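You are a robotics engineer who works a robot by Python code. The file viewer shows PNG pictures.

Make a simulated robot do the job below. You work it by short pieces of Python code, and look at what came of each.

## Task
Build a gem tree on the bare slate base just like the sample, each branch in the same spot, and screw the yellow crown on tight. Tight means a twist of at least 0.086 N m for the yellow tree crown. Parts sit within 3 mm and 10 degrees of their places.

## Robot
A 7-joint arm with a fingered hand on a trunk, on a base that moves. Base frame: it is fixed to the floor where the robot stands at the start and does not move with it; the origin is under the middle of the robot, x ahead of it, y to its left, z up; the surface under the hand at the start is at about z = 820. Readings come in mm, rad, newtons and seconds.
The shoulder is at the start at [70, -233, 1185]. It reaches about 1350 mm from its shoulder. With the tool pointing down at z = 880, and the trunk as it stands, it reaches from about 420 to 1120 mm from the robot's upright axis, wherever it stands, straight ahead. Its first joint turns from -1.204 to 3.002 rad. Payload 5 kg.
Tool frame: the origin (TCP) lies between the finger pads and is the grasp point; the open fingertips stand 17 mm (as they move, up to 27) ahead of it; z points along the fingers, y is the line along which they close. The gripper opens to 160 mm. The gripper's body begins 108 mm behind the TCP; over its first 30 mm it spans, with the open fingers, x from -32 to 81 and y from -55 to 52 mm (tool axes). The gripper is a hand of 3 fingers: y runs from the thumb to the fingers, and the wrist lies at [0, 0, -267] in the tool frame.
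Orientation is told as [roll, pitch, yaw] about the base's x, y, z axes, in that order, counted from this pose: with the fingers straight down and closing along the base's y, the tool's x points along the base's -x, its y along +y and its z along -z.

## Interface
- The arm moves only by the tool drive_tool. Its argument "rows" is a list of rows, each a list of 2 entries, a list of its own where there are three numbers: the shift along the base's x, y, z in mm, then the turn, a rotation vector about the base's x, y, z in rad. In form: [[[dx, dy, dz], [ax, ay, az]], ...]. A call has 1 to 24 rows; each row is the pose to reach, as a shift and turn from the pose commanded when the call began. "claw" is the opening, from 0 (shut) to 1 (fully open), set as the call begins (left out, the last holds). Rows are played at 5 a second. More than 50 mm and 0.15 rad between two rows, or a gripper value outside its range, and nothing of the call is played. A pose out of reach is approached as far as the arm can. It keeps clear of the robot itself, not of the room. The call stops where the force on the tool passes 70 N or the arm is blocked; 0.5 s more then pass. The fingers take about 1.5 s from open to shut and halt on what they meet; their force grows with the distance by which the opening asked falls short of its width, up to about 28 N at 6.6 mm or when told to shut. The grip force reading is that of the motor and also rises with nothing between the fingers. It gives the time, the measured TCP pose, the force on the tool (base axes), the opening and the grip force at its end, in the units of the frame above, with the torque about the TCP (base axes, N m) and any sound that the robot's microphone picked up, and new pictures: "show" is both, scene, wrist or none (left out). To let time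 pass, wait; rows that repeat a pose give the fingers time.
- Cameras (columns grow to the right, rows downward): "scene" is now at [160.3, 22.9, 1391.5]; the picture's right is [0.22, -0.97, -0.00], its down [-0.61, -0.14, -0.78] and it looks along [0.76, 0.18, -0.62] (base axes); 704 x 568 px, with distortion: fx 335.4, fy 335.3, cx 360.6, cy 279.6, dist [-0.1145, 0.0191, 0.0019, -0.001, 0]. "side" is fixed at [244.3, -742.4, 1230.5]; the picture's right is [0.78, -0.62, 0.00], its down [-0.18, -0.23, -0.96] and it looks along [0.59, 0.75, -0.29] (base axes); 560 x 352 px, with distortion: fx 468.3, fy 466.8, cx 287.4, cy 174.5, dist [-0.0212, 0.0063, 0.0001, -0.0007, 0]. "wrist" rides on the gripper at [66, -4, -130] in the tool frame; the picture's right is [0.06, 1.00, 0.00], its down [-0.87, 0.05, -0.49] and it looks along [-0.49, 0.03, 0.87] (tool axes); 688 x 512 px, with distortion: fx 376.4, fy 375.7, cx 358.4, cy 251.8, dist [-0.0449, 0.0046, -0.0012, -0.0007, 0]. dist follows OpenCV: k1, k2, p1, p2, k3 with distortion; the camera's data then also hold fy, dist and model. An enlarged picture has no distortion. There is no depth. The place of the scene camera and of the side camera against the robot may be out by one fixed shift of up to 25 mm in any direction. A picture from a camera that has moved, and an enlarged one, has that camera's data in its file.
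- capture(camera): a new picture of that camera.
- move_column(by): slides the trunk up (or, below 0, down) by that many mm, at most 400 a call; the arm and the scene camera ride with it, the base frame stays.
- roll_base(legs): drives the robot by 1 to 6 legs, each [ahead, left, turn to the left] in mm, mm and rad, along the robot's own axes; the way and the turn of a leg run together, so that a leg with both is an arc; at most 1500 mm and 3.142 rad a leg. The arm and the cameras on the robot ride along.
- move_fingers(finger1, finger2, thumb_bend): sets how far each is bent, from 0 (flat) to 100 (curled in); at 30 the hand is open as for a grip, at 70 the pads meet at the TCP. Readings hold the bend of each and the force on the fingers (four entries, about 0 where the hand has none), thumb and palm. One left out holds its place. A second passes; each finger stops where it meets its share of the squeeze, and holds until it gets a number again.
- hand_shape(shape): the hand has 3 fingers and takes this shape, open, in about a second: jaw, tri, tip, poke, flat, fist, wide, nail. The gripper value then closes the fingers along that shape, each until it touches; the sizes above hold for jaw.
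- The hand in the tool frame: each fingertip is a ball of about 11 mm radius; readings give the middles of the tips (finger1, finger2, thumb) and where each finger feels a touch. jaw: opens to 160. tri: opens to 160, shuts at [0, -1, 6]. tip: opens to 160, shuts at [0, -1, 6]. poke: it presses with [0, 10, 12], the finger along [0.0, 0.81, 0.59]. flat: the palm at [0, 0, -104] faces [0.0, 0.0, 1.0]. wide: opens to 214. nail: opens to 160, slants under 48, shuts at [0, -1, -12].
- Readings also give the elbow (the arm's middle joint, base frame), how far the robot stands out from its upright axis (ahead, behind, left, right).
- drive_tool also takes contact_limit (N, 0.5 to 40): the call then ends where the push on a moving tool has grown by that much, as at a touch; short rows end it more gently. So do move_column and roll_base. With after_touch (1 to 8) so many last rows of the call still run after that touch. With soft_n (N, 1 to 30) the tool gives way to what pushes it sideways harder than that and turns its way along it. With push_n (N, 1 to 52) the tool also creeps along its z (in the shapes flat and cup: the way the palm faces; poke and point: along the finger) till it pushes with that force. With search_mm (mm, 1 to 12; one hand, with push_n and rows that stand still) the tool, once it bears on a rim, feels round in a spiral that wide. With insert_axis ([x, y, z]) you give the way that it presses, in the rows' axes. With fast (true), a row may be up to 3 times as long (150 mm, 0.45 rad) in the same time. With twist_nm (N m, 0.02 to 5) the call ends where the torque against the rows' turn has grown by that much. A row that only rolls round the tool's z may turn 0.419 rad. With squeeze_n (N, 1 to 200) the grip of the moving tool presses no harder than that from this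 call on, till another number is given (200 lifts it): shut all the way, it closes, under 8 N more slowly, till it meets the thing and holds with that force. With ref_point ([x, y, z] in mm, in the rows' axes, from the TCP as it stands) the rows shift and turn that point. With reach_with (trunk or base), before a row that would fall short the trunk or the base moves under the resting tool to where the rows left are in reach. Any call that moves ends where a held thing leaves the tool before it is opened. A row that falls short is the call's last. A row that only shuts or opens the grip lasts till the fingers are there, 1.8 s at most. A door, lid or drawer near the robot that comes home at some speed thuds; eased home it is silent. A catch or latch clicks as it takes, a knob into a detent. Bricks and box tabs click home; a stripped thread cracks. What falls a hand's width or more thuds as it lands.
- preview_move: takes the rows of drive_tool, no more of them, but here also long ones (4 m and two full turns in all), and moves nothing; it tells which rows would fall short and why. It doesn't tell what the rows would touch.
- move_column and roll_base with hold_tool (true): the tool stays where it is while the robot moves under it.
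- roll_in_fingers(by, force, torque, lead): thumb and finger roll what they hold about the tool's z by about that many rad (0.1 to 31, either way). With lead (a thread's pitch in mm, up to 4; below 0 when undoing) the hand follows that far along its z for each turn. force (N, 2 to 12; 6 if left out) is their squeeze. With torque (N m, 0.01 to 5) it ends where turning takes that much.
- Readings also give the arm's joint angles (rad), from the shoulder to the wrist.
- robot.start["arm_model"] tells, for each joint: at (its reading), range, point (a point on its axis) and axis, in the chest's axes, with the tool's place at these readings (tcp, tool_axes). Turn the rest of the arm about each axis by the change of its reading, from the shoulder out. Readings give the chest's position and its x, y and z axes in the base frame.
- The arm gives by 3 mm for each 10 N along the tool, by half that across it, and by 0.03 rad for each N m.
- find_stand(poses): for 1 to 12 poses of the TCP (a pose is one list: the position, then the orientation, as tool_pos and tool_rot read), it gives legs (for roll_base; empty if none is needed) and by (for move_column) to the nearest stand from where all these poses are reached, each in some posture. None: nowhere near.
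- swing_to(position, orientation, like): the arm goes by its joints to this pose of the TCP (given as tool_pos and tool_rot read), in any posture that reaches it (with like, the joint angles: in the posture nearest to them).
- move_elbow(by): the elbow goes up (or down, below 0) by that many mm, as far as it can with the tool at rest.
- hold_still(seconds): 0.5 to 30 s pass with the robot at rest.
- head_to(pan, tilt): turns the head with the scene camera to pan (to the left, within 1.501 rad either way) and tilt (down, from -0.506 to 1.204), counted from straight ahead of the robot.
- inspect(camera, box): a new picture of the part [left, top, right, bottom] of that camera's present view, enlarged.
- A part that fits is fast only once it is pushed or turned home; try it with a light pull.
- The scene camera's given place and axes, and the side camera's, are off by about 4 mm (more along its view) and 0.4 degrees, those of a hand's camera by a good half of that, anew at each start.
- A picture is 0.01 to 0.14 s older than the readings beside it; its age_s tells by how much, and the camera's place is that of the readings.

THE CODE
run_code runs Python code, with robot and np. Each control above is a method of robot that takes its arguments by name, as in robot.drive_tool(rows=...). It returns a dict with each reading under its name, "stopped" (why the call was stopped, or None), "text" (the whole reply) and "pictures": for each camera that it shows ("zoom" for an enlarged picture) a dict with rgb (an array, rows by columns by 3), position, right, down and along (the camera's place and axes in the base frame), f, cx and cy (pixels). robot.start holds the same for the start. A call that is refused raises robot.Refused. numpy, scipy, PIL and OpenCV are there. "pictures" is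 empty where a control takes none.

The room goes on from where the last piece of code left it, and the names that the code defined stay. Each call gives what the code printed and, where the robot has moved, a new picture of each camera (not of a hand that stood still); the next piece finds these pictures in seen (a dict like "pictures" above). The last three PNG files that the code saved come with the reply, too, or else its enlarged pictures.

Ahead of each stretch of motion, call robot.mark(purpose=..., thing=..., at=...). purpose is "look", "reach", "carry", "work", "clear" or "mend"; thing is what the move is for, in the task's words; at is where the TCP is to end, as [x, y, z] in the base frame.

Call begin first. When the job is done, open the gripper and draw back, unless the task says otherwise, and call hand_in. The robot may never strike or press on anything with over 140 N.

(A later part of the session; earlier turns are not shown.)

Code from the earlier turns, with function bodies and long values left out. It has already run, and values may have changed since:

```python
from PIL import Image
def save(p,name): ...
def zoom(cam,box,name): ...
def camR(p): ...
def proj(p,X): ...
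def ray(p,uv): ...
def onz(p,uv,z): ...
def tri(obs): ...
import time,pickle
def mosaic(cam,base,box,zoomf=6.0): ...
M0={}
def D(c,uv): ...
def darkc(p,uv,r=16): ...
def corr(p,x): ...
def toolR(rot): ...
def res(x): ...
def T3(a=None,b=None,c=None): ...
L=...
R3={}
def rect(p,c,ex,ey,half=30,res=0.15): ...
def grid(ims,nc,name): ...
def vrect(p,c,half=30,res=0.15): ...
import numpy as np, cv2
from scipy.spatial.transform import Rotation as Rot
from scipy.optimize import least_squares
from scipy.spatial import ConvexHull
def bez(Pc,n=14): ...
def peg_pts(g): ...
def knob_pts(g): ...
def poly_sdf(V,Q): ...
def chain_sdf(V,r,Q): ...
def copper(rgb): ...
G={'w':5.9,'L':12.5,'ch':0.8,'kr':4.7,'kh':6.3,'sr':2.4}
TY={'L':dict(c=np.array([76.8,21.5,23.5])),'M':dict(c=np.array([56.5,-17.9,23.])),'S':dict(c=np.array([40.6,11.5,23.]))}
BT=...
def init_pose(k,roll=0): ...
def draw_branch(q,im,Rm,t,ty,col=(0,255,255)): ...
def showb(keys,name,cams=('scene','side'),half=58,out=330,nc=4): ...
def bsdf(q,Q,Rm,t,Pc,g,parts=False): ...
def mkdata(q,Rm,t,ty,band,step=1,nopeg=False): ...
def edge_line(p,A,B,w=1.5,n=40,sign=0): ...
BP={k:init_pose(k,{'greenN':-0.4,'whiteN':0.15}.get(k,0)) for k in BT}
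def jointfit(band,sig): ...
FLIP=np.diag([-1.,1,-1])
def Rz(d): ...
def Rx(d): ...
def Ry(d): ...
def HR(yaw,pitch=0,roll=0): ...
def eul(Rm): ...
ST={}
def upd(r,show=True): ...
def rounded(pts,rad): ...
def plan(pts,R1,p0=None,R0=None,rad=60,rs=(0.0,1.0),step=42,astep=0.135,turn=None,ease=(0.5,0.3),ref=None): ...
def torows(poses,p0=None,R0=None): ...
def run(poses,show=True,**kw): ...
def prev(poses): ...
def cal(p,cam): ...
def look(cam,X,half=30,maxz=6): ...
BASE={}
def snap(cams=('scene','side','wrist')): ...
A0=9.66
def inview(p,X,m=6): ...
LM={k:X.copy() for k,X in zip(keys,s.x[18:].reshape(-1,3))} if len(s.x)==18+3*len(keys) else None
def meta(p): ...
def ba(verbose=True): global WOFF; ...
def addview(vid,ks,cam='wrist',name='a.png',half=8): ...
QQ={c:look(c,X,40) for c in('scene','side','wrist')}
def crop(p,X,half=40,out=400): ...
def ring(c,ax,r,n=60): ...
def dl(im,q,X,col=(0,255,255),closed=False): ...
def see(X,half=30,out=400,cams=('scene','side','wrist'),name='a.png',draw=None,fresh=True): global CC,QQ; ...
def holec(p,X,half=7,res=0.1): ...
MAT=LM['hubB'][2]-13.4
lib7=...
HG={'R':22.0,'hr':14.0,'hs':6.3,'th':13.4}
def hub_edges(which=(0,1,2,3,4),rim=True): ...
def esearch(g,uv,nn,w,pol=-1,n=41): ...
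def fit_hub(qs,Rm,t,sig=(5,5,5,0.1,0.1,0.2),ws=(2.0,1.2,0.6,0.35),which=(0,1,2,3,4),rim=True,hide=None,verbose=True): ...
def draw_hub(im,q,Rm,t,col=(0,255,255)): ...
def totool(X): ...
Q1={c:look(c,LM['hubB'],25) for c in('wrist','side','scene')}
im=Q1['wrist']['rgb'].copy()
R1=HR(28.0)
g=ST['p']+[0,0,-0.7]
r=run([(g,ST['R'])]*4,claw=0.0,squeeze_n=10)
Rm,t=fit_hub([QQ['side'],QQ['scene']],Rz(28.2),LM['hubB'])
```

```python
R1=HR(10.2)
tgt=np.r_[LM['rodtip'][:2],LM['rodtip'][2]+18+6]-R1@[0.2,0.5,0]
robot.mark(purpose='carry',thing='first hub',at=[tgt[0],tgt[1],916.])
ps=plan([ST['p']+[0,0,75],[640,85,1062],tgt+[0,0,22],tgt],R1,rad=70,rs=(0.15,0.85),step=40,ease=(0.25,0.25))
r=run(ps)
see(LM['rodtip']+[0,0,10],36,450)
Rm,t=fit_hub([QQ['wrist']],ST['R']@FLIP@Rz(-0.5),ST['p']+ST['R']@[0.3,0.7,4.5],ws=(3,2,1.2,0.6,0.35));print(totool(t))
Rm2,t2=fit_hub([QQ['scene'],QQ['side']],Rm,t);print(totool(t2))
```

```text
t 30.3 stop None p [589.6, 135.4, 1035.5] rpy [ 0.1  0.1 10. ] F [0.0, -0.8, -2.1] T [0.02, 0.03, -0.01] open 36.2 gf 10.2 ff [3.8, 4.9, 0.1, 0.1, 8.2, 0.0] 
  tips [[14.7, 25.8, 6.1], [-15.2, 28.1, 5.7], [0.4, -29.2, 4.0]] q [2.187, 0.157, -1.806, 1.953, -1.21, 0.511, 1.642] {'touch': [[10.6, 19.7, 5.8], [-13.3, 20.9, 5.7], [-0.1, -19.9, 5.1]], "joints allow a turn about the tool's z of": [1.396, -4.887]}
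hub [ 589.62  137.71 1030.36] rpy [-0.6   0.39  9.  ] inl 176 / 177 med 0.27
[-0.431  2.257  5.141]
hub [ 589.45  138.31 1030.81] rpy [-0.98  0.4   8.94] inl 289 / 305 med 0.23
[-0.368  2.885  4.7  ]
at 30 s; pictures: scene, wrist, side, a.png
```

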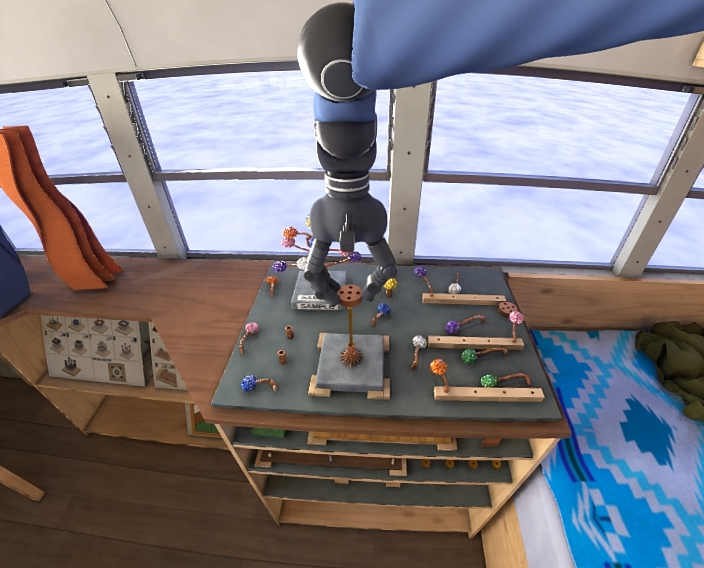

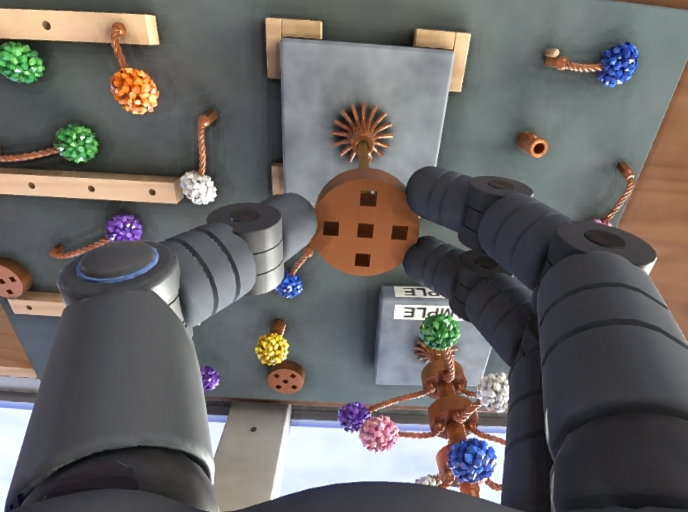

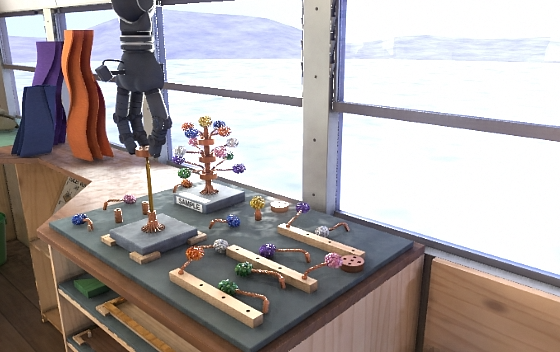

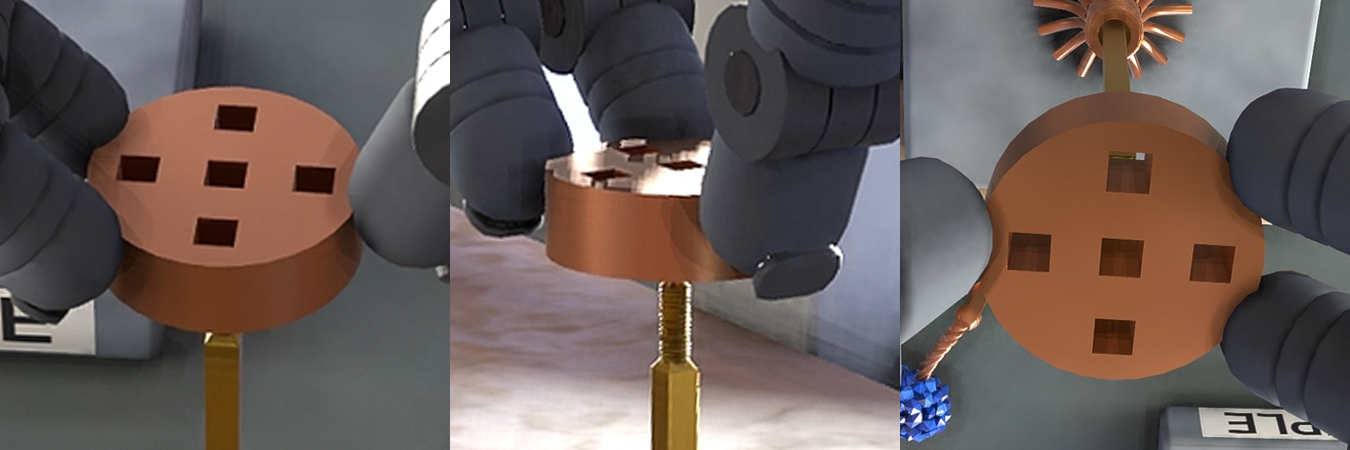

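```python
dR=Rz(0.6)@Ry(-0.4)@Rx(0.7)
bot=t2-Rm2[:,2]*13.4
RODT=np.array([588.2,138.4])
R1=dR@ST['R'];p1=np.r_[RODT,bot[2]]+dR@(ST['p']-bot);print(p1-ST['p'])
robot.mark(purpose='carry',thing='first hub',at=[p1[0],p1[1],915.])
zs=[1034,1032,1030,1027,1022,1017,1013,1010,1006,998,985,970,955,940,927,920,917,915,913.5]
r=run([(np.r_[p1[:2],z],R1) for z in zs],contact_limit=3.0)
X=ST['p']-[0,0,10]
see(X,36,450)
Rm,t=fit_hub([QQ['wrist']],ST['R']@FLIP@Rz(-0.5),ST['p']+ST['R']@[-0.4,2.2,5],ws=(3,2,1.2,0.6,0.35));print(totool(t))
```

```text
[-1.292  0.107 -0.033]
t 36.8 stop stopped in row 19: the force on the tool changed by as much as was asked; the commanded pose now lies on the row's line, as far along as the tool got p [587.5, 136.2, 914.7] rpy [ 0.7 -0.4 10.6] F [-0.3, 0.1, 0.1] T [-0.02, 0.03, -0.01] open 37.0 gf 9.5 ff [4.1, 5.6, 0.0, 0.1, 8.6, 0.1] 
  tips [[15.6, 24.9, 5.4], [-14.4, 27.8, 5.6], [-0.3, -32.1, 4.7]] q [2.044, 0.131, -1.89, 1.997, -1.138, 0.312, 1.677] {'touch': [[9.7, 18.1, 6.4], [-13.9, 20.2, 6.6], [0.1, -21.3, 4.9]], "joints allow a turn about the tool's z of": [1.396, -4.887], 'stopped in row 19': "the force on the tool changed by as much as was asked; the commanded pose now lies on the row's line, as far along as the tool got"}
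hub [587.54 137.3  912.09] rpy [ 1.24 -0.64  9.28] inl 121 / 127 med 0.36
[-0.227  1.044  2.629]
at 37 s; pictures: scene, wrist, side, a.png
```

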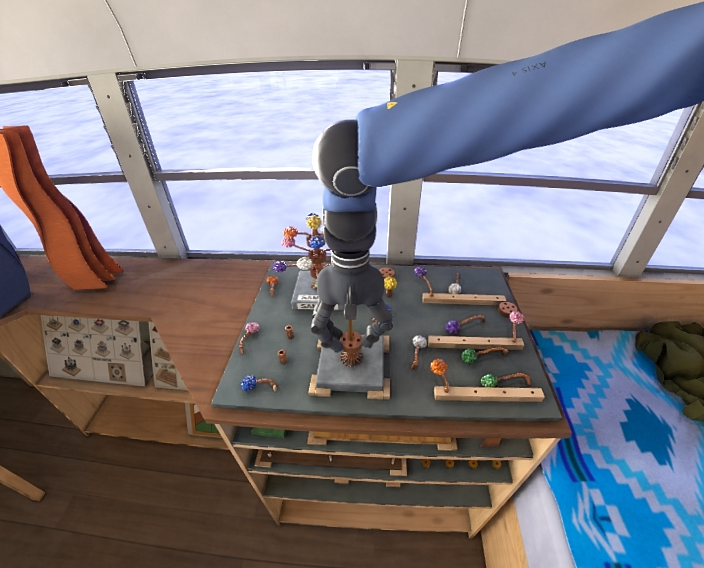

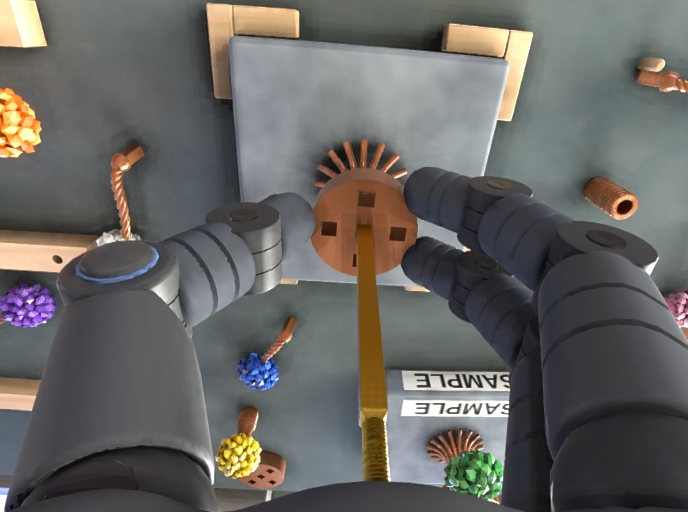

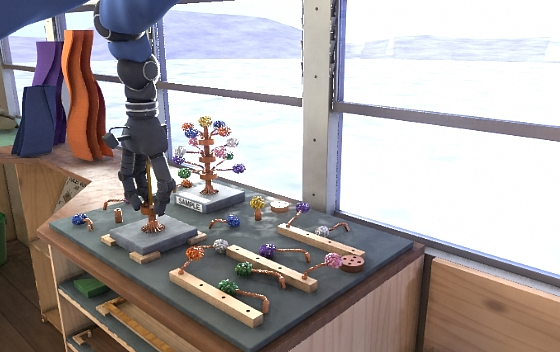

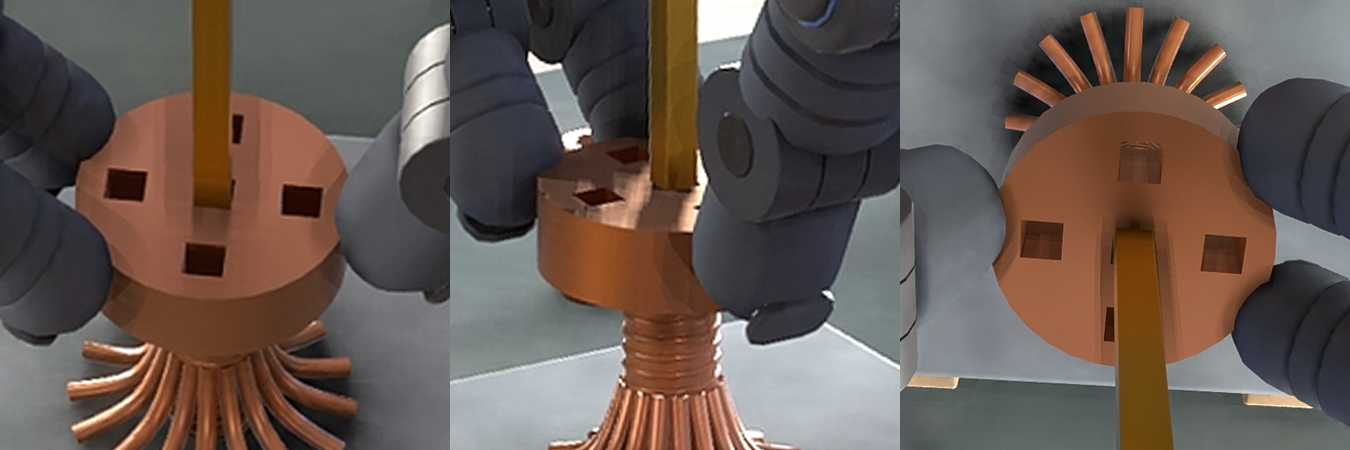

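```python
lib8=r'''
def hull_samples(q,V3,per=0.9):
    uv=proj(q,V3);H=ConvexHull(uv);v=H.vertices;P=[];N=[];cen=uv[v].mean(0)
    for a,b in zip(v,np.roll(v,-1)):
        Lm=np.linalg.norm(V3[a]-V3[b]);e=uv[b]-uv[a]
        if np.linalg.norm(e)<1.0: continue
        n=np.array([e[1],-e[0]]);n/=np.linalg.norm(n)
        if n@(uv[a]-cen)<0:n=-n
        m=max(1,int(Lm/per))
        for t in (np.arange(m)+0.5)/m: P.append(V3[a]*(1-t)+V3[b]*t);N.append(n)
    return np.array(P),np.array(N),uv
CL=np.array([15.6,15.6,12.6])
def contour(q,Rm,t,ty):
    W=lambda X:X@Rm.T+t
    Pc=TY[ty]['P'];c=TY[ty]['c'];o=(np.array(q['position'])-t)@Rm
    Pp,Np,up=hull_samples(q,W(peg_pts(G)),0.7);Pk,Nk,uk=hull_samples(q,W(knob_pts(G)),0.9)
    S=bez(Pc,41);T=np.gradient(S,axis=0);B=np.cross(T,S-o);B/=np.linalg.norm(B,axis=1)[:,None]
    Ps=W(np.r_[S+B*G['sr'],S-B*G['sr']]);Ns=proj(q,Ps)-proj(q,W(np.r_[S,S]));Ns/=np.linalg.norm(Ns,axis=1)[:,None]
    e=(o-c)/CL;Le=np.linalg.norm(e);Cn=ring(e/Le**2,e/Le+1e-6,np.sqrt(1-1/Le**2),73)[:-1];Pcl=W(Cn*CL+c);uc=proj(q,Pcl)
    Tc=np.roll(uc,-1,0)-np.roll(uc,1,0);Nc=np.c_[Tc[:,1],-Tc[:,0]];Nc/=np.linalg.norm(Nc,axis=1)[:,None];Nc*=np.sign(((uc-uc.mean(0))*Nc).sum(1))[:,None]
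    P=np.r_[Pp,Pk,Ps,Pcl];N=np.r_[Np,Nk,Ns,Nc];I=np.r_[np.zeros(len(Pp)),np.ones(len(Pk)),np.full(len(Ps),2),np.full(len(Pcl),3)].astype(int)
    uv=proj(q,P);sc=q['f']/((P-q['position'])@q['along'])
    dep=(W(S)-q['position'])@q['along'];uo=uv+N*(0.6*sc)[:,None]
    sd=np.c_[poly_sdf(up,uo),poly_sdf(uk,uo),chain_sdf(proj(q,W(S[::2])),G['sr']*q['f']/dep[::2],uo),poly_sdf(uc,uo)-1.5*sc]
    sd[np.arange(len(I)),I]=99;ok=sd.min(1)>0.3*sc
    return (P[ok]-t)@Rm,N[ok],I[ok],sc[ok]
def labim(q):
    if 'lab' not in q: q['lab']=cv2.GaussianBlur(cv2.cvtColor(q['rgb'],cv2.COLOR_RGB2Lab).astype(np.float32),(0,0),0.8)*np.array([0.45,1,1],np.float32)
    return q['lab']
def outer_edge(q,uv,nn,w,n=41):
    g=labim(q);s=np.linspace(1,-1,n)[None,:]*w[:,None]
    S=cv2.remap(g,(uv[:,:1]+nn[:,:1]*s).astype(np.float32),(uv[:,1:]+nn[:,1:]*s).astype(np.float32),cv2.INTER_LINEAR,borderMode=cv2.BORDER_REPLICATE)
    gr=np.linalg.norm(np.gradient(S,axis=1),axis=2)/(s[:,:1]-s[:,1:2]);mx=gr.max(1)
    pk=(gr[:,1:-1]>=gr[:,:-2])&(gr[:,1:-1]>gr[:,2:])&(gr[:,1:-1]>np.maximum(0.45*mx,2.0)[:,None])
    ok=pk.any(1);k=pk.argmax(1)+1;i=np.arange(len(k));a,b,c=gr[i,k-1],gr[i,k],gr[i,k+1]
    dd=np.clip(0.5*(a-c)/np.minimum(a-2*b+c,-1e-6),-0.5,0.5);H,W=g.shape[:2]
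    ok&=(uv[:,0]>5)&(uv[:,0]<W-5)&(uv[:,1]>5)&(uv[:,1]<H-5)
    return s[i,k]+dd*(s[:,1]-s[:,0]),ok
SIGP=np.array([0.12,0.2,0.35,0.8])
def bdata(qs,Rm,t,ty,w,offs=None,hide=None):
    dat=[]
    for j,q in enumerate(qs):
        tj=t if offs is None else t+offs[j]
        P,N,I,sc=contour(q,Rm,tj,ty);X=P@Rm.T+tj;uv=proj(q,X)
        d,ok=outer_edge(q,uv,N,np.maximum((w+np.array([0,0,0.3,1.3])[I])*sc,2.5))
        if hide is not None: ok&=~hide(q,X)
        if 'skip' in q: ok&=~np.isin(I,q['skip'])
        dat.append((q,P[ok],uv[ok]+N[ok]*d[ok,None],N[ok],I[ok],sc[ok]))
    return dat
def rob(r): return np.sign(r)*np.sqrt(np.log1p(r*r/2)*2)
def fit_branch(qs,Rm,t,ty,ws=(3,2,1.3,0.8,0.6),sig=(3,3,3,.15,.15,.15),nuis=None,hide=None,verbose=True):
    """nuis: per view sigma (mm) of a shift of that camera, 0 = none"""
    R0,t0=Rm.copy(),np.array(t,float);nuis=np.zeros(len(qs)) if nuis is None else np.array(nuis,float);gi=np.nonzero(nuis>0)[0];x=np.zeros(6+3*len(gi))
    def po(x):
        offs=np.zeros((len(qs),3));offs[gi]=x[6:].reshape(-1,3);return Rot.from_rotvec(x[3:6]).as_matrix()@R0,t0+x[:3],offs
    for w in ws:
        Rm,t,offs=po(x);dat=bdata(qs,Rm,t,ty,w,offs,hide)
        def raw(x):
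            Rm,t,offs=po(x);return [((proj(q,P@Rm.T+t+offs[j])-u)*n).sum(1)/sc if len(P) else np.zeros(0) for j,(q,P,u,n,I,sc) in enumerate(dat)]
        def res(x): return np.concatenate([rob(r/(d[4]*0+SIGP[d[4]]+max(0,w-0.6)*0.35))*0.6 for r,d in zip(raw(x),dat)]+[x[:6]/np.array(sig),x[6:]/np.repeat(nuis[gi],3)])
        s=least_squares(res,x,x_scale=[1,1,1,.02,.02,.02]+[1]*(3*len(gi)),max_nfev=25);x=s.x
    Rm,t,offs=po(x)
    if verbose:
        J=s.jac;sd=np.sqrt(np.diag(np.linalg.inv(J.T@J)))
        print(' t',t.round(2),'ypr',Rot.from_matrix(Rm).as_euler('ZYX',degrees=True).round(1),'sd',sd[:3].round(2),np.degrees(sd[3:6]).round(2),'offs',offs[gi].round(2).tolist(),
          'inl',[[int((np.abs(r[d[4]==k])<2*SIGP[k]).sum()) for k in range(4)] for r,d in zip(raw(x),dat)])
    return Rm,t,offs
'''
open('lib8.py','w').write(lib8);exec(lib8)
C0={c:dict(cal(M0[c],c),cam=c) for c in M0}
old=dict(R3)
for k,v in L.items(): R3[k]=T3(*v)[0]
R3['orangeL cl']=T3((407,832),(764,830))[0]
sc=np.linalg.norm(R3['pinkL cl']-R3['whiteF cl'])/np.linalg.norm(old['pinkL cl']-old['whiteF cl']);print('scale',sc)
cen=np.mean([R3[k] for k in R3 if k.startswith('S ') and 'green' not in k],0);print(cen)
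for t_ in TY:
    TY[t_]['P']=TY[t_]['P']*sc
for t_,(r_,a) in {'L':(93,25.7),'M':(72.8,-1.9),'S':(56,24.0)}.items():
    a=np.radians(a-11.3); TY[t_]['c']=np.array([r_*sc*np.cos(a)-14.0,r_*sc*np.sin(a),22.2]);print(t_,TY[t_]['c'])
G.update(w=5.9,L=13.2,kr=4.8,kh=6.3,sr=2.5)
BQ={}
t0=time.time()
for k in BT:
    Rm,t=BP[k]
    if k.endswith('R') or k=='greenM': Rm,t=init_pose(k)
    else: t=t+R3[k+' knob']-old[k+' knob']
    qs=[crop(C0[c],t+Rm@TY[BT[k]]['c']*0.55,60,420) for c in('scene','side','wrist') if inview(C0[c],t) and (c!='wrist' or k in('pinkL','orangeL','blueM','whiteN','purpleM'))]
    if k=='whiteN': qs[1]['skip']=[0,1]
    if k.endswith('R'):
        for q in qs:q['skip']=[0]
    BQ[k]=qs;print(k,end='');Rm,t,_=fit_branch(qs,Rm,t,BT[k],ws=(2,1.3,0.8,0.6));BP[k]=(Rm,t)
print(time.time()-t0)
```

```text
scale 0.9945969376352817
[793.82 272.74 986.79]
L [75.592 23.003 22.2  ]
M [ 56.494 -16.534  22.2  ]
S [40.335 12.245 22.2  ]
blueL t [500.13 276.59 844.88] ypr [86.7 28.6 -4.6] sd [0.07 0.11 0.1 ] [0.37 0.56 0.28] offs [] inl [[23, 11, 53, 65], [25, 11, 23, 63]]
pinkL t [565.87 379.85 845.09] ypr [19.1 23.8 -3.3] sd [0.04 0.07 0.07] [0.45 0.18 0.18] offs [] inl [[31, 9, 61, 66], [29, 5, 66, 65], [27, 16, 66, 64]]
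orangeL t [757.55 394.35 844.62] ypr [ 5.6 28.4 -5.5] sd [0.06 0.06 0.08] [0.39 0.26 0.21] offs [] inl [[30, 9, 29, 67], [20, 3, 36, 54], [33, 12, 52, 60]]
blueM t [712.35 114.7  844.51] ypr [-35.9  27.9  -5.3] sd [0.05 0.05 0.06] [0.42 0.26 0.21] offs [] inl [[28, 9, 47, 68], [27, 8, 58, 68], [8, 15, 58, 64]]
whiteN t [608.98   9.68 844.97] ypr [18.4 16.6 21.5] sd [0.05 0.05 0.09] [0.44 0.19 0.16] offs [] inl [[20, 7, 53, 66], [0, 0, 54, 56], [35, 10, 60, 65]]
whiteF t [933.79 -77.29 844.8 ] ypr [-165.    16.1   22.7] sd [0.09 0.09 0.08] [0.56 0.24 0.21] offs [] inl [[13, 7, 23, 47], [39, 10, 45, 45]]
purpleM t [ 773.92 -136.18  844.91] ypr [104.   17.5  -1.5] sd [0.06 0.06 0.08] [0.25 0.43 0.13] offs [] inl [[20, 7, 61, 68], [28, 9, 72, 58], [6, 11, 48, 61]]
greenM t [ 680.36 -179.62  844.8 ] ypr [92.5 17.8 -0.1] sd [0.09 0.06 0.07] [0.26 0.6  0.2 ] offs [] inl [[22, 10, 67, 67], [28, 15, 72, 63]]
greenN t [ 619.07 -219.42  843.23] ypr [100.6  21.8  33.3] sd [0.09 0.06 0.08] [0.23 0.82 0.19] offs [] inl [[24, 11, 67, 65], [27, 9, 70, 47]]
orangeR t [555.36 -56.44 848.09] ypr [ 9.3  3.1 -1.8] sd [0.12 0.12 0.16] [1.08 0.69 0.6 ] offs [] inl [[0, 12, 59, 66], [0, 14, 56, 66]]
pinkR t [ 712.06 -201.07  848.01] ypr [ 8.8  4.8 -1.9] sd [0.13 0.14 0.15] [1.4  0.33 0.45] offs [] inl [[0, 13, 54, 67], [0, 13, 67, 63]]
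purpleR t [826.98 -10.34 848.12] ypr [ 8.7  2.1 -6.3] sd [0.15 0.11 0.13] [0.91 0.48 0.25] offs [] inl [[0, 17, 66, 60], [0, 17, 54, 66]]
5.918223142623901
at 37 s; pictures: none, as the robot has not moved
```

```python
from scipy.sparse import lil_matrix
def part_sdf(q,Q,I,Rm,t,Pc,c,g,cl):
    W=lambda X:X@Rm.T+t;out=np.zeros(len(Q));o=(np.array(q['position'])-t)@Rm
    if (I==0).any(): out[I==0]=poly_sdf(proj(q,W(peg_pts(g))),Q[I==0])
    if (I==1).any(): out[I==1]=poly_sdf(proj(q,W(knob_pts(g))),Q[I==1])
    if (I==2).any():
        S=W(bez(Pc,16));out[I==2]=chain_sdf(proj(q,S),g['sr']*q['f']/((S-q['position'])@q['along']),Q[I==2])
    if (I==3).any():
        e=(o-c)/cl;Le=np.linalg.norm(e);out[I==3]=poly_sdf(proj(q,W(ring(e/Le**2,e/Le+1e-6,np.sqrt(1-1/Le**2),41)[:-1]*cl+c)),Q[I==3])
    return out
SX=np.array([793.8,272.7,11.3,911.3,955.5,999.6])
def spose(sx,ti,j):
    Rm=Rz(sx[2]+90*j);return Rm,np.r_[sx[:2],sx[3+ti]]+Rm@[14.,0,0]
SQ={}
for ti,ty in enumerate('LMS'):
    for j in range(4):
        Rm,t=spose(SX,ti,j);SQ[ti,j]=[dict(crop(C0[c],t+Rm@TY[ty]['c']*0.55,60,420),skip=[0]) for c in('scene','side','wrist')]
def shapefit(w):
    global SX,CL
    ks=list(BT);items=[]
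    for i,k in enumerate(ks):
        for d in bdata(BQ[k],*BP[k],BT[k],w): items.append((('b',i),'LMS'.index(BT[k]),d))
    for (ti,j),qs in SQ.items():
        for d in bdata(qs,*spose(SX,ti,j),'LMS'[ti],w): items.append((('s',j),ti,d))
    items=[it for it in items if len(it[2][1])]
    gk=['w','L','kr','kh','sr'];n0=7+36+6;N=n0+6*len(ks)
    def un(x):
        g=dict(G);g.update({a:G[a]+x[i] for i,a in enumerate(gk)});cl=CL+x[[5,5,6]];sh=[]
        for i,t in enumerate('LMS'):
            y=x[7+12*i:19+12*i];sh.append((TY[t]['P']+np.array([[y[0],0,0],[y[1],y[2],y[3]],[y[4],y[5],y[6]],[0,y[7],y[8]]]),TY[t]['c']+y[9:12]))
        ps=[(Rot.from_rotvec(x[n0+6*i+3:n0+6*i+6]/30).as_matrix()@BP[k][0],BP[k][1]+x[n0+6*i:n0+3+6*i]) for i,k in enumerate(ks)]
        return g,cl,sh,SX+x[43:49],ps
    def res(x):
        g,cl,sh,sx,ps=un(x);r=[]
        for (kind,i),ti,(q,P,u,n,I,sc) in items:
            Rm,t=ps[i] if kind=='b' else spose(sx,ti,i)
            r.append(rob(part_sdf(q,u,I,Rm,t,*sh[ti],g,cl)/sc/(SIGP[I]+max(0,w-0.6)*0.35))*0.6)
        r.append(x/np.r_[np.full(43,3.0),[1,1,0.3,.5,.5,.5],np.full(N-n0,5.)]);return np.concatenate(r)
    m=sum(len(it[2][1]) for it in items);Sp=lil_matrix((m+N,N),dtype=int);a=0
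    for (kind,i),ti,d in items:
        b=a+len(d[1]);Sp[a:b,:7]=1;Sp[a:b,7+12*ti:19+12*ti]=1
        if kind=='b': Sp[a:b,n0+6*i:n0+6*i+6]=1
        else: Sp[a:b,43:49]=1
        a=b
    for i in range(N):Sp[m+i,i]=1
    from scipy.optimize._numdiff import approx_derivative,group_columns
    Sp=Sp.tocsc();gr=group_columns(Sp);x=np.zeros(N)
    for it in range(3):
        r=res(x);J=approx_derivative(res,x,method='2-point',abs_step=1e-3,f0=r,sparsity=(Sp,gr)).toarray()
        x=x-np.linalg.solve(J.T@J+1e-3*np.eye(N),J.T@r)
    g,cl,sh,sx,ps=un(x);G.update(g);CL=cl;SX=sx
    for t,(Pc,c) in zip('LMS',sh):TY[t]['P']=Pc;TY[t]['c']=c
    for k,p in zip(ks,ps):BP[k]=p
    print('cost',(res(x)**2).mean().round(3),{k:round(float(v),2) for k,v in G.items()},CL,SX)
t0=time.time()
for w in (1.5,0.9,0.6): shapefit(w);print(time.time()-t0)
for t in TY: print(t,TY[t]['P'].round(1).tolist(),TY[t]['c'])
for k in BT: print(k,BP[k][1].round(1),Rot.from_matrix(BP[k][0]).as_euler('ZYX',degrees=True).round(1),'cl',(BP[k][0]@TY[BT[k]]['c']+BP[k][1]).round(1),'low',(peg_pts(G)@BP[k][0].T+BP[k][1])[:,2].min().round(2))
```

```text
cost 0.22 {'w': 5.84, 'L': 13.26, 'ch': 0.8, 'kr': 5.01, 'kh': 6.55, 'sr': 2.62} [16.273 16.273 12.447] [793.917 272.579  11.339 911.362 955.698 999.792]
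16.443795442581177
cost 0.247 {'w': 6.14, 'L': 13.39, 'ch': 0.8, 'kr': 5.19, 'kh': 6.67, 'sr': 2.76} [16.358 16.358 12.408] [793.955 272.54   11.357 911.421 955.859 999.829]
32.51456546783447
cost 0.291 {'w': 6.23, 'L': 13.52, 'ch': 0.8, 'kr': 5.25, 'kh': 6.62, 'sr': 2.85} [16.403 16.403 12.444] [793.976 272.555  11.318 911.511 955.976 999.966]
49.24980568885803
L [[1.9, 0.0, 4.5], [6.7, -2.5, 14.9], [33.0, 2.3, 11.4], [64.9, 17.2, 19.4]] [75.121 22.432 21.924]
M [[2.2, 0.0, 4.5], [3.9, 1.7, 15.4], [32.0, -3.0, 11.0], [47.8, -13.8, 20.1]] [ 56.204 -16.802  21.652]
S [[1.1, 0.0, 4.5], [4.6, -1.1, 16.1], [18.5, 2.0, 10.2], [34.3, 9.3, 20.1]] [39.945 12.063 21.61 ]
blueL [499.9 276.9 845.1] [85.9 27.8 -5.7] cl [489.  322.6 844.4] low 831.87
pinkL [565.9 379.8 845.5] [19.4 23.2 -2.7] cl [628.2 385.  844. ] low 832.1
orangeL [757.6 394.2 845. ] [ 5.8 28.2 -4.5] cl [800.9 412.4 844.3] low 831.9
blueM [712.5 114.7 844.8] [-35.7  28.   -4.3] cl [756.9  99.5 844.3] low 831.63
whiteN [609.1   9.4 845.2] [18.7 15.8 22.4] cl [671.4   5.3 843. ] low 831.72
whiteF [933.8 -77.  845. ] [-165.    15.6   23.1] cl [871.9 -68.8 842.6] low 831.48
purpleM [ 774.2 -135.8  845. ] [104.1  17.7  -1.3] cl [732.9 -65.6 842.6] low 831.33
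greenM [ 680.3 -179.2  845. ] [92.1 17.9 -0.7] cl [ 654.7 -102.   842.5] low 831.43
greenN [ 619.2 -219.3  843.4] [101.   22.4  34.7] cl [ 597.8 -140.7  843.2] low 830.89
orangeR [555.5 -56.4 848. ] [ 9.7  2.4 -0.5] cl [593.7 -37.4 867.8] low 834.38
pinkR [ 712.1 -200.8  848.1] [9.2 3.4 0.3] cl [ 771.5 -208.3  866.3] low 834.45
purpleR [827.2 -10.1 847.8] [ 9.5  3.  -2.1] cl [898.4  25.3 865. ] low 834.13
at 37 s; pictures: none, as the robot has not moved
```

```python
wb=cal(BASE['wrist'],'wrist')
def onx(uv,x):
    o,d=ray(wb,uv);o=totool(o);d=d@ST['R'];return (o+d*(x-o[0])/d[0]).round(1)
print('cam',totool(wb['position']))
print('open37 f',onx((503,184),26.5),onx((605,236),27.5),'th',onx((233,216),13),onx((115,261),14.8))
print('open26 f',onx((490,185),26.5),onx((597,238),27.5),'th',onx((259,215),13),onx((135,257),14.8))
print('open2 f',onx((450,180),25.5),onx((554,230),27.5),'th',onx((288,215),13),onx((170,256),14.8))
print('open56 f',onx((531,188),26.5),onx((634,245),27.5),'th',onx((220,213),13),onx((93,264),14.8))
q=look('side',ST['p']+[0,0,140],150);c=crop(q,ST['p']+[0,0,140],160,700)
q2=look('scene',ST['p']+[0,0,140],150);c2=crop(q2,ST['p']+[0,0,140],160,700)
ims=[]
for cc in(c,c2):
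    im=cc['rgb'].copy()
    for z,(x0,x1,y0,y1) in ((-104,(-32,32,-55,52)),(-138,(-32,32,-55,52)),(-167,(-35,35,-57,57)),(-108,(45,81,-18,10)),(-150,(45,90,-18,10))):
        dl(im,cc,np.array([[x0,y0,z],[x1,y0,z],[x1,y1,z],[x0,y1,z]])@ST['R'].T+ST['p'],closed=True)
    ims.append(im)
grid(ims,2,'a.png')
```

```text
cam [  67.65    -5.079 -133.921]
open37 f [26.5 48.6 -7.8] [ 27.5  61.9 -48.4] th [ 13.  -44.3 -17.3] [ 14.8 -64.8 -52.1]
open26 f [26.5 43.2 -9.8] [ 27.5  58.8 -49.8] th [ 13.  -35.9 -15.5] [ 14.8 -60.8 -49.6]
open2 f [25.5 30.6 -3.9] [ 27.5  48.8 -46.4] th [ 13.  -26.2 -14.2] [ 14.8 -52.1 -48.2]
open56 f [ 26.5  57.8 -10.3] [ 27.5  67.  -52.7] th [ 13.  -49.3 -15.4] [ 14.8 -69.4 -54. ]
at 37 s; pictures: a.png
```

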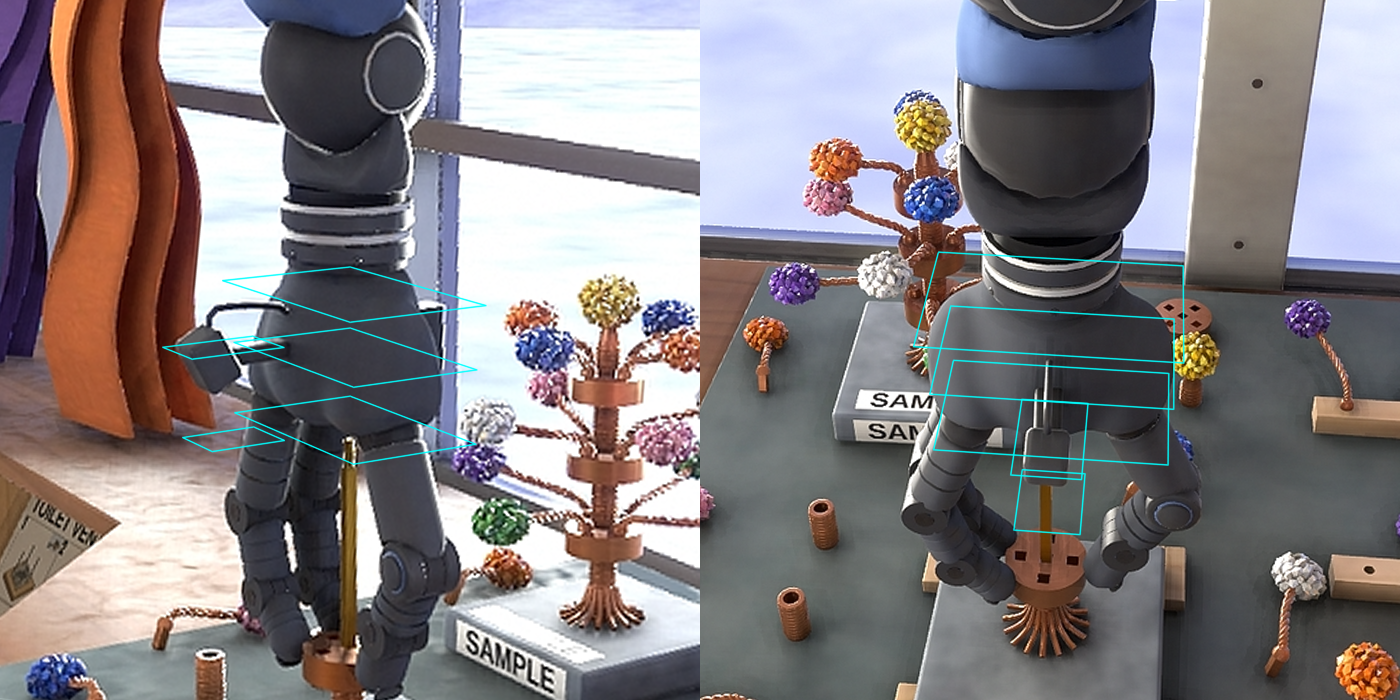

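```python
U0=Rz(A0)
im=rect(C0['scene'],[740,-90,847.4],U0[:,0],U0[:,1],230,0.45).copy()
RACK=[]
for a,b,n0 in (('r1h2','r1h4',1),('r2h1','r2h3',0),('r3h2','r3h4',1)):
    d=(LM[b]-LM[a])/2;c=LM[a]+d*(1.5-n0);RACK.append(c);print(c,np.linalg.norm(d))
RW,RL=10.0,104.0
for c in RACK:
    V=np.array([[sx*RW,sy*RL] for sx,sy in((1,1),(-1,1),(-1,-1),(1,-1))])+((c-[740,-90,847.4])@U0)[:2]
    V=V/0.45*[1,-1]+(im.shape[0]-1)/2;cv2.polylines(im,[np.round(V*16).astype(np.int32)],True,(0,255,255),1,cv2.LINE_AA,4)
Image.fromarray(im[130:900,80:1000]).save('a.png')
```

```text
[ 569.369 -139.484  847.411] 56.165526612605305
[ 697.711 -117.619  847.381] 56.18108470750966
[840.867 -93.128 847.368] 56.19908353551536
at 37 s; pictures: a.png
```

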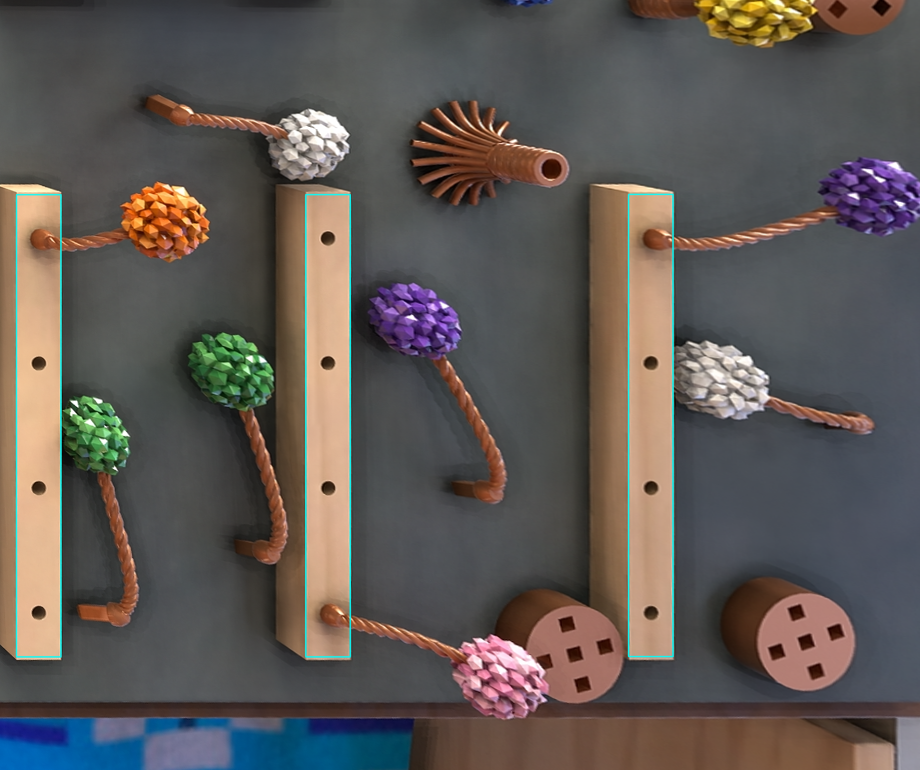

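```python
lib9=r'''
def hand_sph(yf,yt=None,yf2=None):
    yt=yf+1.5 if yt is None else yt;S=[];I=[]
    def ch(pts,rs,i):
        for a,b,ra,rb in zip(pts[:-1],pts[1:],rs[:-1],rs[1:]):
            a=np.array(a,float);b=np.array(b,float);n=int(np.linalg.norm(b-a)/4)+1
            for t in np.linspace(0,1,n): S.append(np.r_[a+(b-a)*t,ra+(rb-ra)*t]);I.append(i)
    for i,(x,y) in enumerate(((15,yf),(-15,yf if yf2 is None else yf2))):
        ch([(x,y,6),(x,y+20.5,-8),(x,0.55*y+46,-49),(x,38,-104)],[9.7,12,13.5,13.5],i)
        for dx in(-4,4): S.append([x+dx,y+3,15,3]);I.append(i);S.append([x+dx,y+10,11,3]);I.append(i)
    ch([(0,-yt,5),(0,-yt-12,-16),(0,-(0.68*yt+43),-51),(0,-38,-104)],[11,14,17,16],2)
    for dx in(-5,5): S.append([dx,-yt-5,15,3]);I.append(2);S.append([dx,-yt-11,9,3]);I.append(2)
    for y in(-32,-16,0,16,32):
        for x in(-8,8):
            for z in(-128,-145): S.append([x,y,z,24]);I.append(3)
    for c in ([74,-5,-141,20],[48,-5,-140,10],[0,0,-185,34],[0,0,-220,40],[0,0,-267,56]): S.append(c);I.append(3)
    return np.array(S,float),np.array(I)
def box_sdf(X,c,Rm,h):
    d=np.abs((X-c)@Rm)-h;return np.linalg.norm(np.maximum(d,0),axis=1)+np.minimum(d.max(1),0)
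def cyl_sdf(X,c,r,z0,z1):
    d=np.c_[np.linalg.norm(X[:,:2]-np.array(c)[:2],axis=1)-r,np.abs(X[:,2]-(z0+z1)/2)-(z1-z0)/2];return np.linalg.norm(np.maximum(d,0),axis=1)+np.minimum(d.max(1),0)
def branch_sph(Rm,t,ty,parts='pksc'):
    S=[]
    if 'p' in parts: S+=[[0,0,z,3.6] for z in(-2,-6,-10)]
    if 'k' in parts: S+=[[0,0,2.5,5]]
    if 's' in parts: S+=[np.r_[p,2.6] for p in bez(TY[ty]['P'],25)]
    if 'c' in parts: S+=[np.r_[TY[ty]['c']+4*np.array([np.cos(a),np.sin(a),0]),12.3] for a in np.arange(8)*np.pi/4]
    S=np.array(S,float);S[:,:3]=S[:,:3]@Rm.T+t;return S
def sph_sdf(X,S): return (np.linalg.norm(X[:,None]-S[:,:3],axis=2)-S[:,3]).min(1)
def obstacles(skip=()):
    U=Rz(A0);O={}
    for i,c in enumerate(RACK): O['rack%d'%(i+1)]=lambda X,c=c:box_sdf(X,np.r_[c[:2],(MAT+847.4)/2],U,[10,104,(847.4-MAT)/2])
    O['slab']=lambda X:box_sdf(X,np.r_[RODT,845],U,[65,65,12.6]);O['blocks']=lambda X:box_sdf(X,np.r_[RODT,837],U,[77,77,6])
    O['rod']=lambda X:cyl_sdf(X,RODT,4.1,857,1011.3)
    O['stack']=lambda X:np.min([cyl_sdf(X,RODT,r,z0,z1) for r,z0,z1 in STACK],axis=0)
    O['sslab']=lambda X:box_sdf(X,np.r_[SX[:2],845],Rz(SX[2]),[65,65,12.6])
    SS=np.concatenate([branch_sph(*spose(SX,ti,j),'LMS'[ti],'sc')[::2] for ti in range(3) for j in range(4)]+[np.array([[SX[0],SX[1],z,22] for z in np.arange(870,1045,20)])])
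    O['sample']=lambda X:sph_sdf(X,SS)
    O['wall']=lambda X:(np.array([986.,89.,0])-X)@U[:,0]
    O['pin']=lambda X:cyl_sdf(X,R3['pin'],3,830,846)
    for k,(r,h) in LOOSE.items(): O[k]=lambda X,k=k,r=r,h=h:cyl_sdf(X,LM[k],r,MAT,MAT+h)
    for k in BT: O[k]=lambda X,k=k:sph_sdf(X,branch_sph(*BP[k],BT[k]))
    return {k:v for k,v in O.items() if k not in skip}
def clear(S,p,Rm,O,n=1):
    X=S[:,:3]@Rm.T+p;d=sorted(((float((f(X)-S[:,3]).min()),k) for k,f in O.items()));return [(round(a,1),k) for a,k in d[:n]]
'''
open('lib9.py','w').write(lib9);exec(lib9)
STACK=[(24,857,866),(8,857,897),(22,897,911)]
LM['crown']=R3['crown'] if 'crown' in R3 else LM['crown']
LOOSE={'hubA':(22,13.5),'hubC':(22,13.5),'spA':(8,31),'spB':(8,31),'crown':(17,58)}
def chord(k):
    Rm,t=BP[k];c=Rm@TY[BT[k]]['c'];return np.degrees(np.arctan2(c[1],c[0])),c+t
YF,YT=18.5,24.0   # finger / thumb distance from the cluster's centre at touch
for k in BT:
    az,c=chord(k);O=obstacles((k,));own={'own':lambda X:sph_sdf(X,branch_sph(*BP[k],BT[k],'pks'))};out=[]
    for phi in (-55,-45,-30,-15,0,15,90,165,180,195,210,225,235):
        Rm=HR(az+phi);p=np.r_[c[:2],max(MAT+18.3,c[2]+5.5)]-Rm[:,1]*2.0
        S,I=hand_sph(YF+2+4,YT-2+4);a=clear(S,p,Rm,O)[0];b=clear(hand_sph(YF+2,YT-2)[0],p,Rm,own)[0]
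        out.append('%d:%.0f%s/%.0f'%(phi,a[0],a[1][:5] if a[0]<4 else '',b[0]))
    print(k,round(az),' '.join(out))
print('stem grips')
for k in BT:
    if BT[k]=='S': continue
    Rb,tb=BP[k];B=bez(TY[BT[k]]['P'],200);Bw=B@Rb.T+tb;O=obstacles((k,));own={'own':lambda X:sph_sdf(X,branch_sph(*BP[k],BT[k],'pkc'))};out=[]
    for x0 in (6,12,18,24):
        i=np.argmin(abs(B[:,0]-x0));j=np.argmin(abs(np.linalg.norm(Bw-Bw[i],axis=1)-30)+(np.arange(200)<i)*99);m=(Bw[i]+Bw[j])/2;d=Bw[j]-Bw[i];az=np.degrees(np.arctan2(d[1],d[0]))
        for phi in(0,180):
            Rm=HR(az+phi);p=m+[0,0,5.5]
            a=clear(hand_sph(12.3+3,13.6+3)[0],p,Rm,O)[0];b=clear(hand_sph(12,13)[0],p,Rm,own)[0]
            out.append('%d,%d:%.0f%s/%.0f'%(x0,phi,a[0],a[1][:5] if a[0]<4 else '',b[0]))
    print(k,(m[2]-MAT).round(1),' '.join(out))
```

```text
blueL 103 -55:20/-2 -45:18/1 -30:20/5 -15:28/8 0:28/8 15:22/4 90:4pin/-1 165:18/-0 180:26/4 195:36/8 210:28/9 225:20/6 235:14/3
pinkL 5 -55:53/3 -45:45/6 -30:34/8 -15:26/8 0:24/4 15:28/-1 90:46/-2 165:23/4 180:26/8 195:23/9 210:26/5 225:35/1 235:43/-3
orangeL 23 -55:-8sampl/-2 -45:-6sampl/1 -30:-6sampl/5 -15:-7sampl/8 0:-5sampl/8 15:0sampl/4 90:-2sampl/-1 165:-3sampl/-0 180:-2sampl/4 195:2sampl/8 210:9/9 225:17/6 235:19/3
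blueM -19 -55:-17crown/-2 -45:-13crown/1 -30:1crown/5 -15:13/8 0:22/8 15:29/4 90:-13crown/-1 165:26/-0 180:33/4 195:30/8 210:23/9 225:15/6 235:8/3
whiteN -4 -55:9/2 -45:9/5 -30:4rack2/7 -15:-2rack2/9 0:-9rack2/5 15:-13rack2/-0 90:8/-1 165:-13rack2/4 180:-13rack2/7 195:-10rack2/10 210:-9rack2/6 225:-13rack2/2 235:-13rack2/-2
whiteF 173 -55:-11rack3/2 -45:-12rack3/5 -30:-12rack3/7 -15:-11rack3/9 0:-8rack3/5 15:-2rack3/-0 90:-13rack3/-0 165:-3rack3/4 180:4rack3/7 195:0rack3/9 210:-7rack3/6 225:-11rack3/2 235:-11rack3/-2
purpleM 120 -55:-9rack2/-3 -45:-9rack2/0 -30:-8rack2/5 -15:-7rack2/8 0:-9rack2/9 15:-9rack2/5 90:10/-1 165:-9rack2/-2 180:-8rack2/4 195:-4rack2/7 210:2rack2/9 225:9/6 235:14/3
greenM 108 -55:-4rack2/-3 -45:-8rack2/0 -30:-9rack2/5 -15:-10rack2/8 0:-10rack2/9 15:-9rack2/5 90:-0rack2/-1 165:-9rack2/-2 180:-9rack2/3 195:-10rack2/7 210:-10rack2/9 225:-9rack2/6 235:-7rack2/3
greenN 105 -55:-13rack1/-3 -45:-13rack1/1 -30:-13rack1/5 -15:-13rack1/8 0:-13rack1/9 15:-13rack1/5 90:-5rack1/-0 165:-13rack1/-1 180:-13rack1/4 195:-13rack1/8 210:-13rack1/9 225:-11rack1/6 235:-9rack1/4
orangeR 26 -55:10/-0 -45:12/2 -30:13/6 -15:11/9 0:13/8 15:9/5 90:8/2 165:14/1 180:20/5 195:20/8 210:13/9 225:8/6 235:8/4
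pinkR -7 -55:9/3 -45:9/6 -30:9/8 -15:10/8 0:16/4 15:22/-0 90:8/1 165:19/4 180:26/8 195:22/9 210:15/6 225:10/2 235:9/-2
purpleR 26 -55:30/-2 -45:30/1 -30:32/5 -15:28/8 0:23/9 15:25/5 90:20/-0 165:3wall/-1 180:8/4 195:18/7 210:23/9 225:26/6 235:24/4
stem grips
pinkL 15.4 6,0:45/2 6,180:38/-2 12,0:43/-3 12,180:36/-5 18,0:41/-8 18,180:34/-9 24,0:40/-12 24,180:32/-11
whiteN 15.4 6,0:12/-0 6,180:-3orang/-0 12,0:16/-2 12,180:1orang/-5 18,0:17/-8 18,180:3rack2/-9 24,0:13/-12 24,180:-0rack2/-11
whiteF 15.1 6,0:9/-0 6,180:28/-0 12,0:15/-2 12,180:27/-5 18,0:16/-8 18,180:26/-9 24,0:10/-12 24,180:25/-11
purpleM 15.5 6,0:13/-2 6,180:21/1 12,0:11/1 12,180:22/6 18,0:9/6 18,180:22/10 24,0:7/1 24,180:19/4
greenM 15.4 6,0:-8rack2/-2 6,180:-8rack2/1 12,0:-9rack2/1 12,180:-8rack2/6 18,0:-9rack2/6 18,180:-9rack2/10 24,0:-8rack2/1 24,180:-9rack2/4
greenN 11.9 6,0:-5rack1/-4 6,180:-1rack1/3 12,0:-6rack1/-1 12,180:-2rack1/8 18,0:-7rack1/4 18,180:-2rack1/9 24,0:-8rack1/2 24,180:-4rack1/3
pinkR 30.9 6,0:-1rack2/2 6,180:-1rack2/-0 12,0:3rack2/-2 12,180:1rack2/-4 18,0:10/-8 18,180:2rack2/-8 24,0:14/-12 24,180:3rack2/-11
purpleR 28.5 6,0:-2rack3/-1 6,180:-2rack3/2 12,0:-1rack3/2 12,180:1rack3/6 18,0:-0rack3/7 18,180:8/10 24,0:4rack3/1 24,180:14/4
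at 37 s; pictures: none, as the robot has not moved
```

```python
def pathclear(ps,yf,skip=(),extra=None,n=3):
    S,I=hand_sph(yf);O=obstacles(skip);best={}
    if extra is not None: S=np.r_[S,extra]
    pp=[(ST['p'],ST['R'])]+list(ps);dense=[]
    for (a,A),(b,B) in zip(pp[:-1],pp[1:]):
        for f in(0.34,0.67,1): dense.append((a+(b-a)*f,Rot.from_rotvec(f*Rot.from_matrix(B@A.T).as_rotvec()).as_matrix()@A))
    for i,(p,Rm) in enumerate(dense):
        for d,k in clear(S,p,Rm,O,4):
            if k not in best or d<best[k][0]: best[k]=(d,i//3)
    out=sorted((v,k) for k,v in best.items())[:n];print('clear',out);return out[0][0][0]
k='purpleR';az,c=chord(k);R1=HR(az-40)
g=c+[0,0,5.5]-R1[:,1]*1.5;pre=g+[0,0,24]
ps=plan([ST['p']+[4,1,30],[680,140,975],pre+[-20,8,45],pre],R1,rad=50,rs=(0.25,0.9))
print(len(ps));d=pathclear(ps,35,n=5);prev(ps)
if d>2:
    robot.mark(purpose='clear',thing='first hub',at=(ST['p']+[4,1,30]).tolist())
    r=run([(ST['p'],ST['R'])],claw=0.32)
    robot.mark(purpose='reach',thing='purple branch',at=g.tolist())
    r=run(ps)
    see(c*0.5+BP[k][1]*0.5,58,420,draw=lambda im,q:draw_branch(q,im,*BP[k],BT[k]))
```

```text
11
clear [((4.9, 0), 'stack'), ((14.4, 0), 'rod'), ((18.4, 10), 'purpleR'), ((19.8, 5), 'sample'), ((32.2, 8), 'crown')]
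every row is in reach
fingertips at the last pose, as now bent (base frame): [[889.0, 52.0, 890.0], [919.0, 48.0, 889.0], [891.0, -6.0, 890.0]]
t 38.0 stop None p [587.5, 136.1, 914.5] rpy [ 0.7 -0.4 10.6] F [-0.2, -0.5, 0.5] T [0.0, -0.01, 0.0] open 51.2 gf 0.0 ff [0.0, 0.0, 0.0, 0.0, 0.0, 0.0] 
  tips [[15.1, 34.6, 5.5], [-15.0, 35.2, 5.9], [0.0, -37.6, 4.7]] q [2.042, 0.131, -1.892, 1.997, -1.138, 0.312, 1.677] {'mean force': [0.26, 0.21, 0.35], "joints allow a turn about the tool's z of": [1.396, -4.887]}
t 40.6 stop None p [898.5, 25.7, 895.3] rpy [ -0.2  -0.1 -13.2] F [-0.2, -0.3, 0.7] T [0.01, 0.02, -0.02] open 51.2 gf 0.0 ff [0.0, 0.1, 0.0, 0.0, 0.0, 0.0] 
  tips [[15.1, 34.6, 5.5], [-14.5, 35.7, 7.1], [0.0, -37.6, 4.7]] q [1.951, 0.133, -2.117, 1.311, -1.189, 0.48, 1.398] {"joints allow a turn about the tool's z of": [1.745, -4.712]}
at 41 s; pictures: scene, wrist, side, a.png
```

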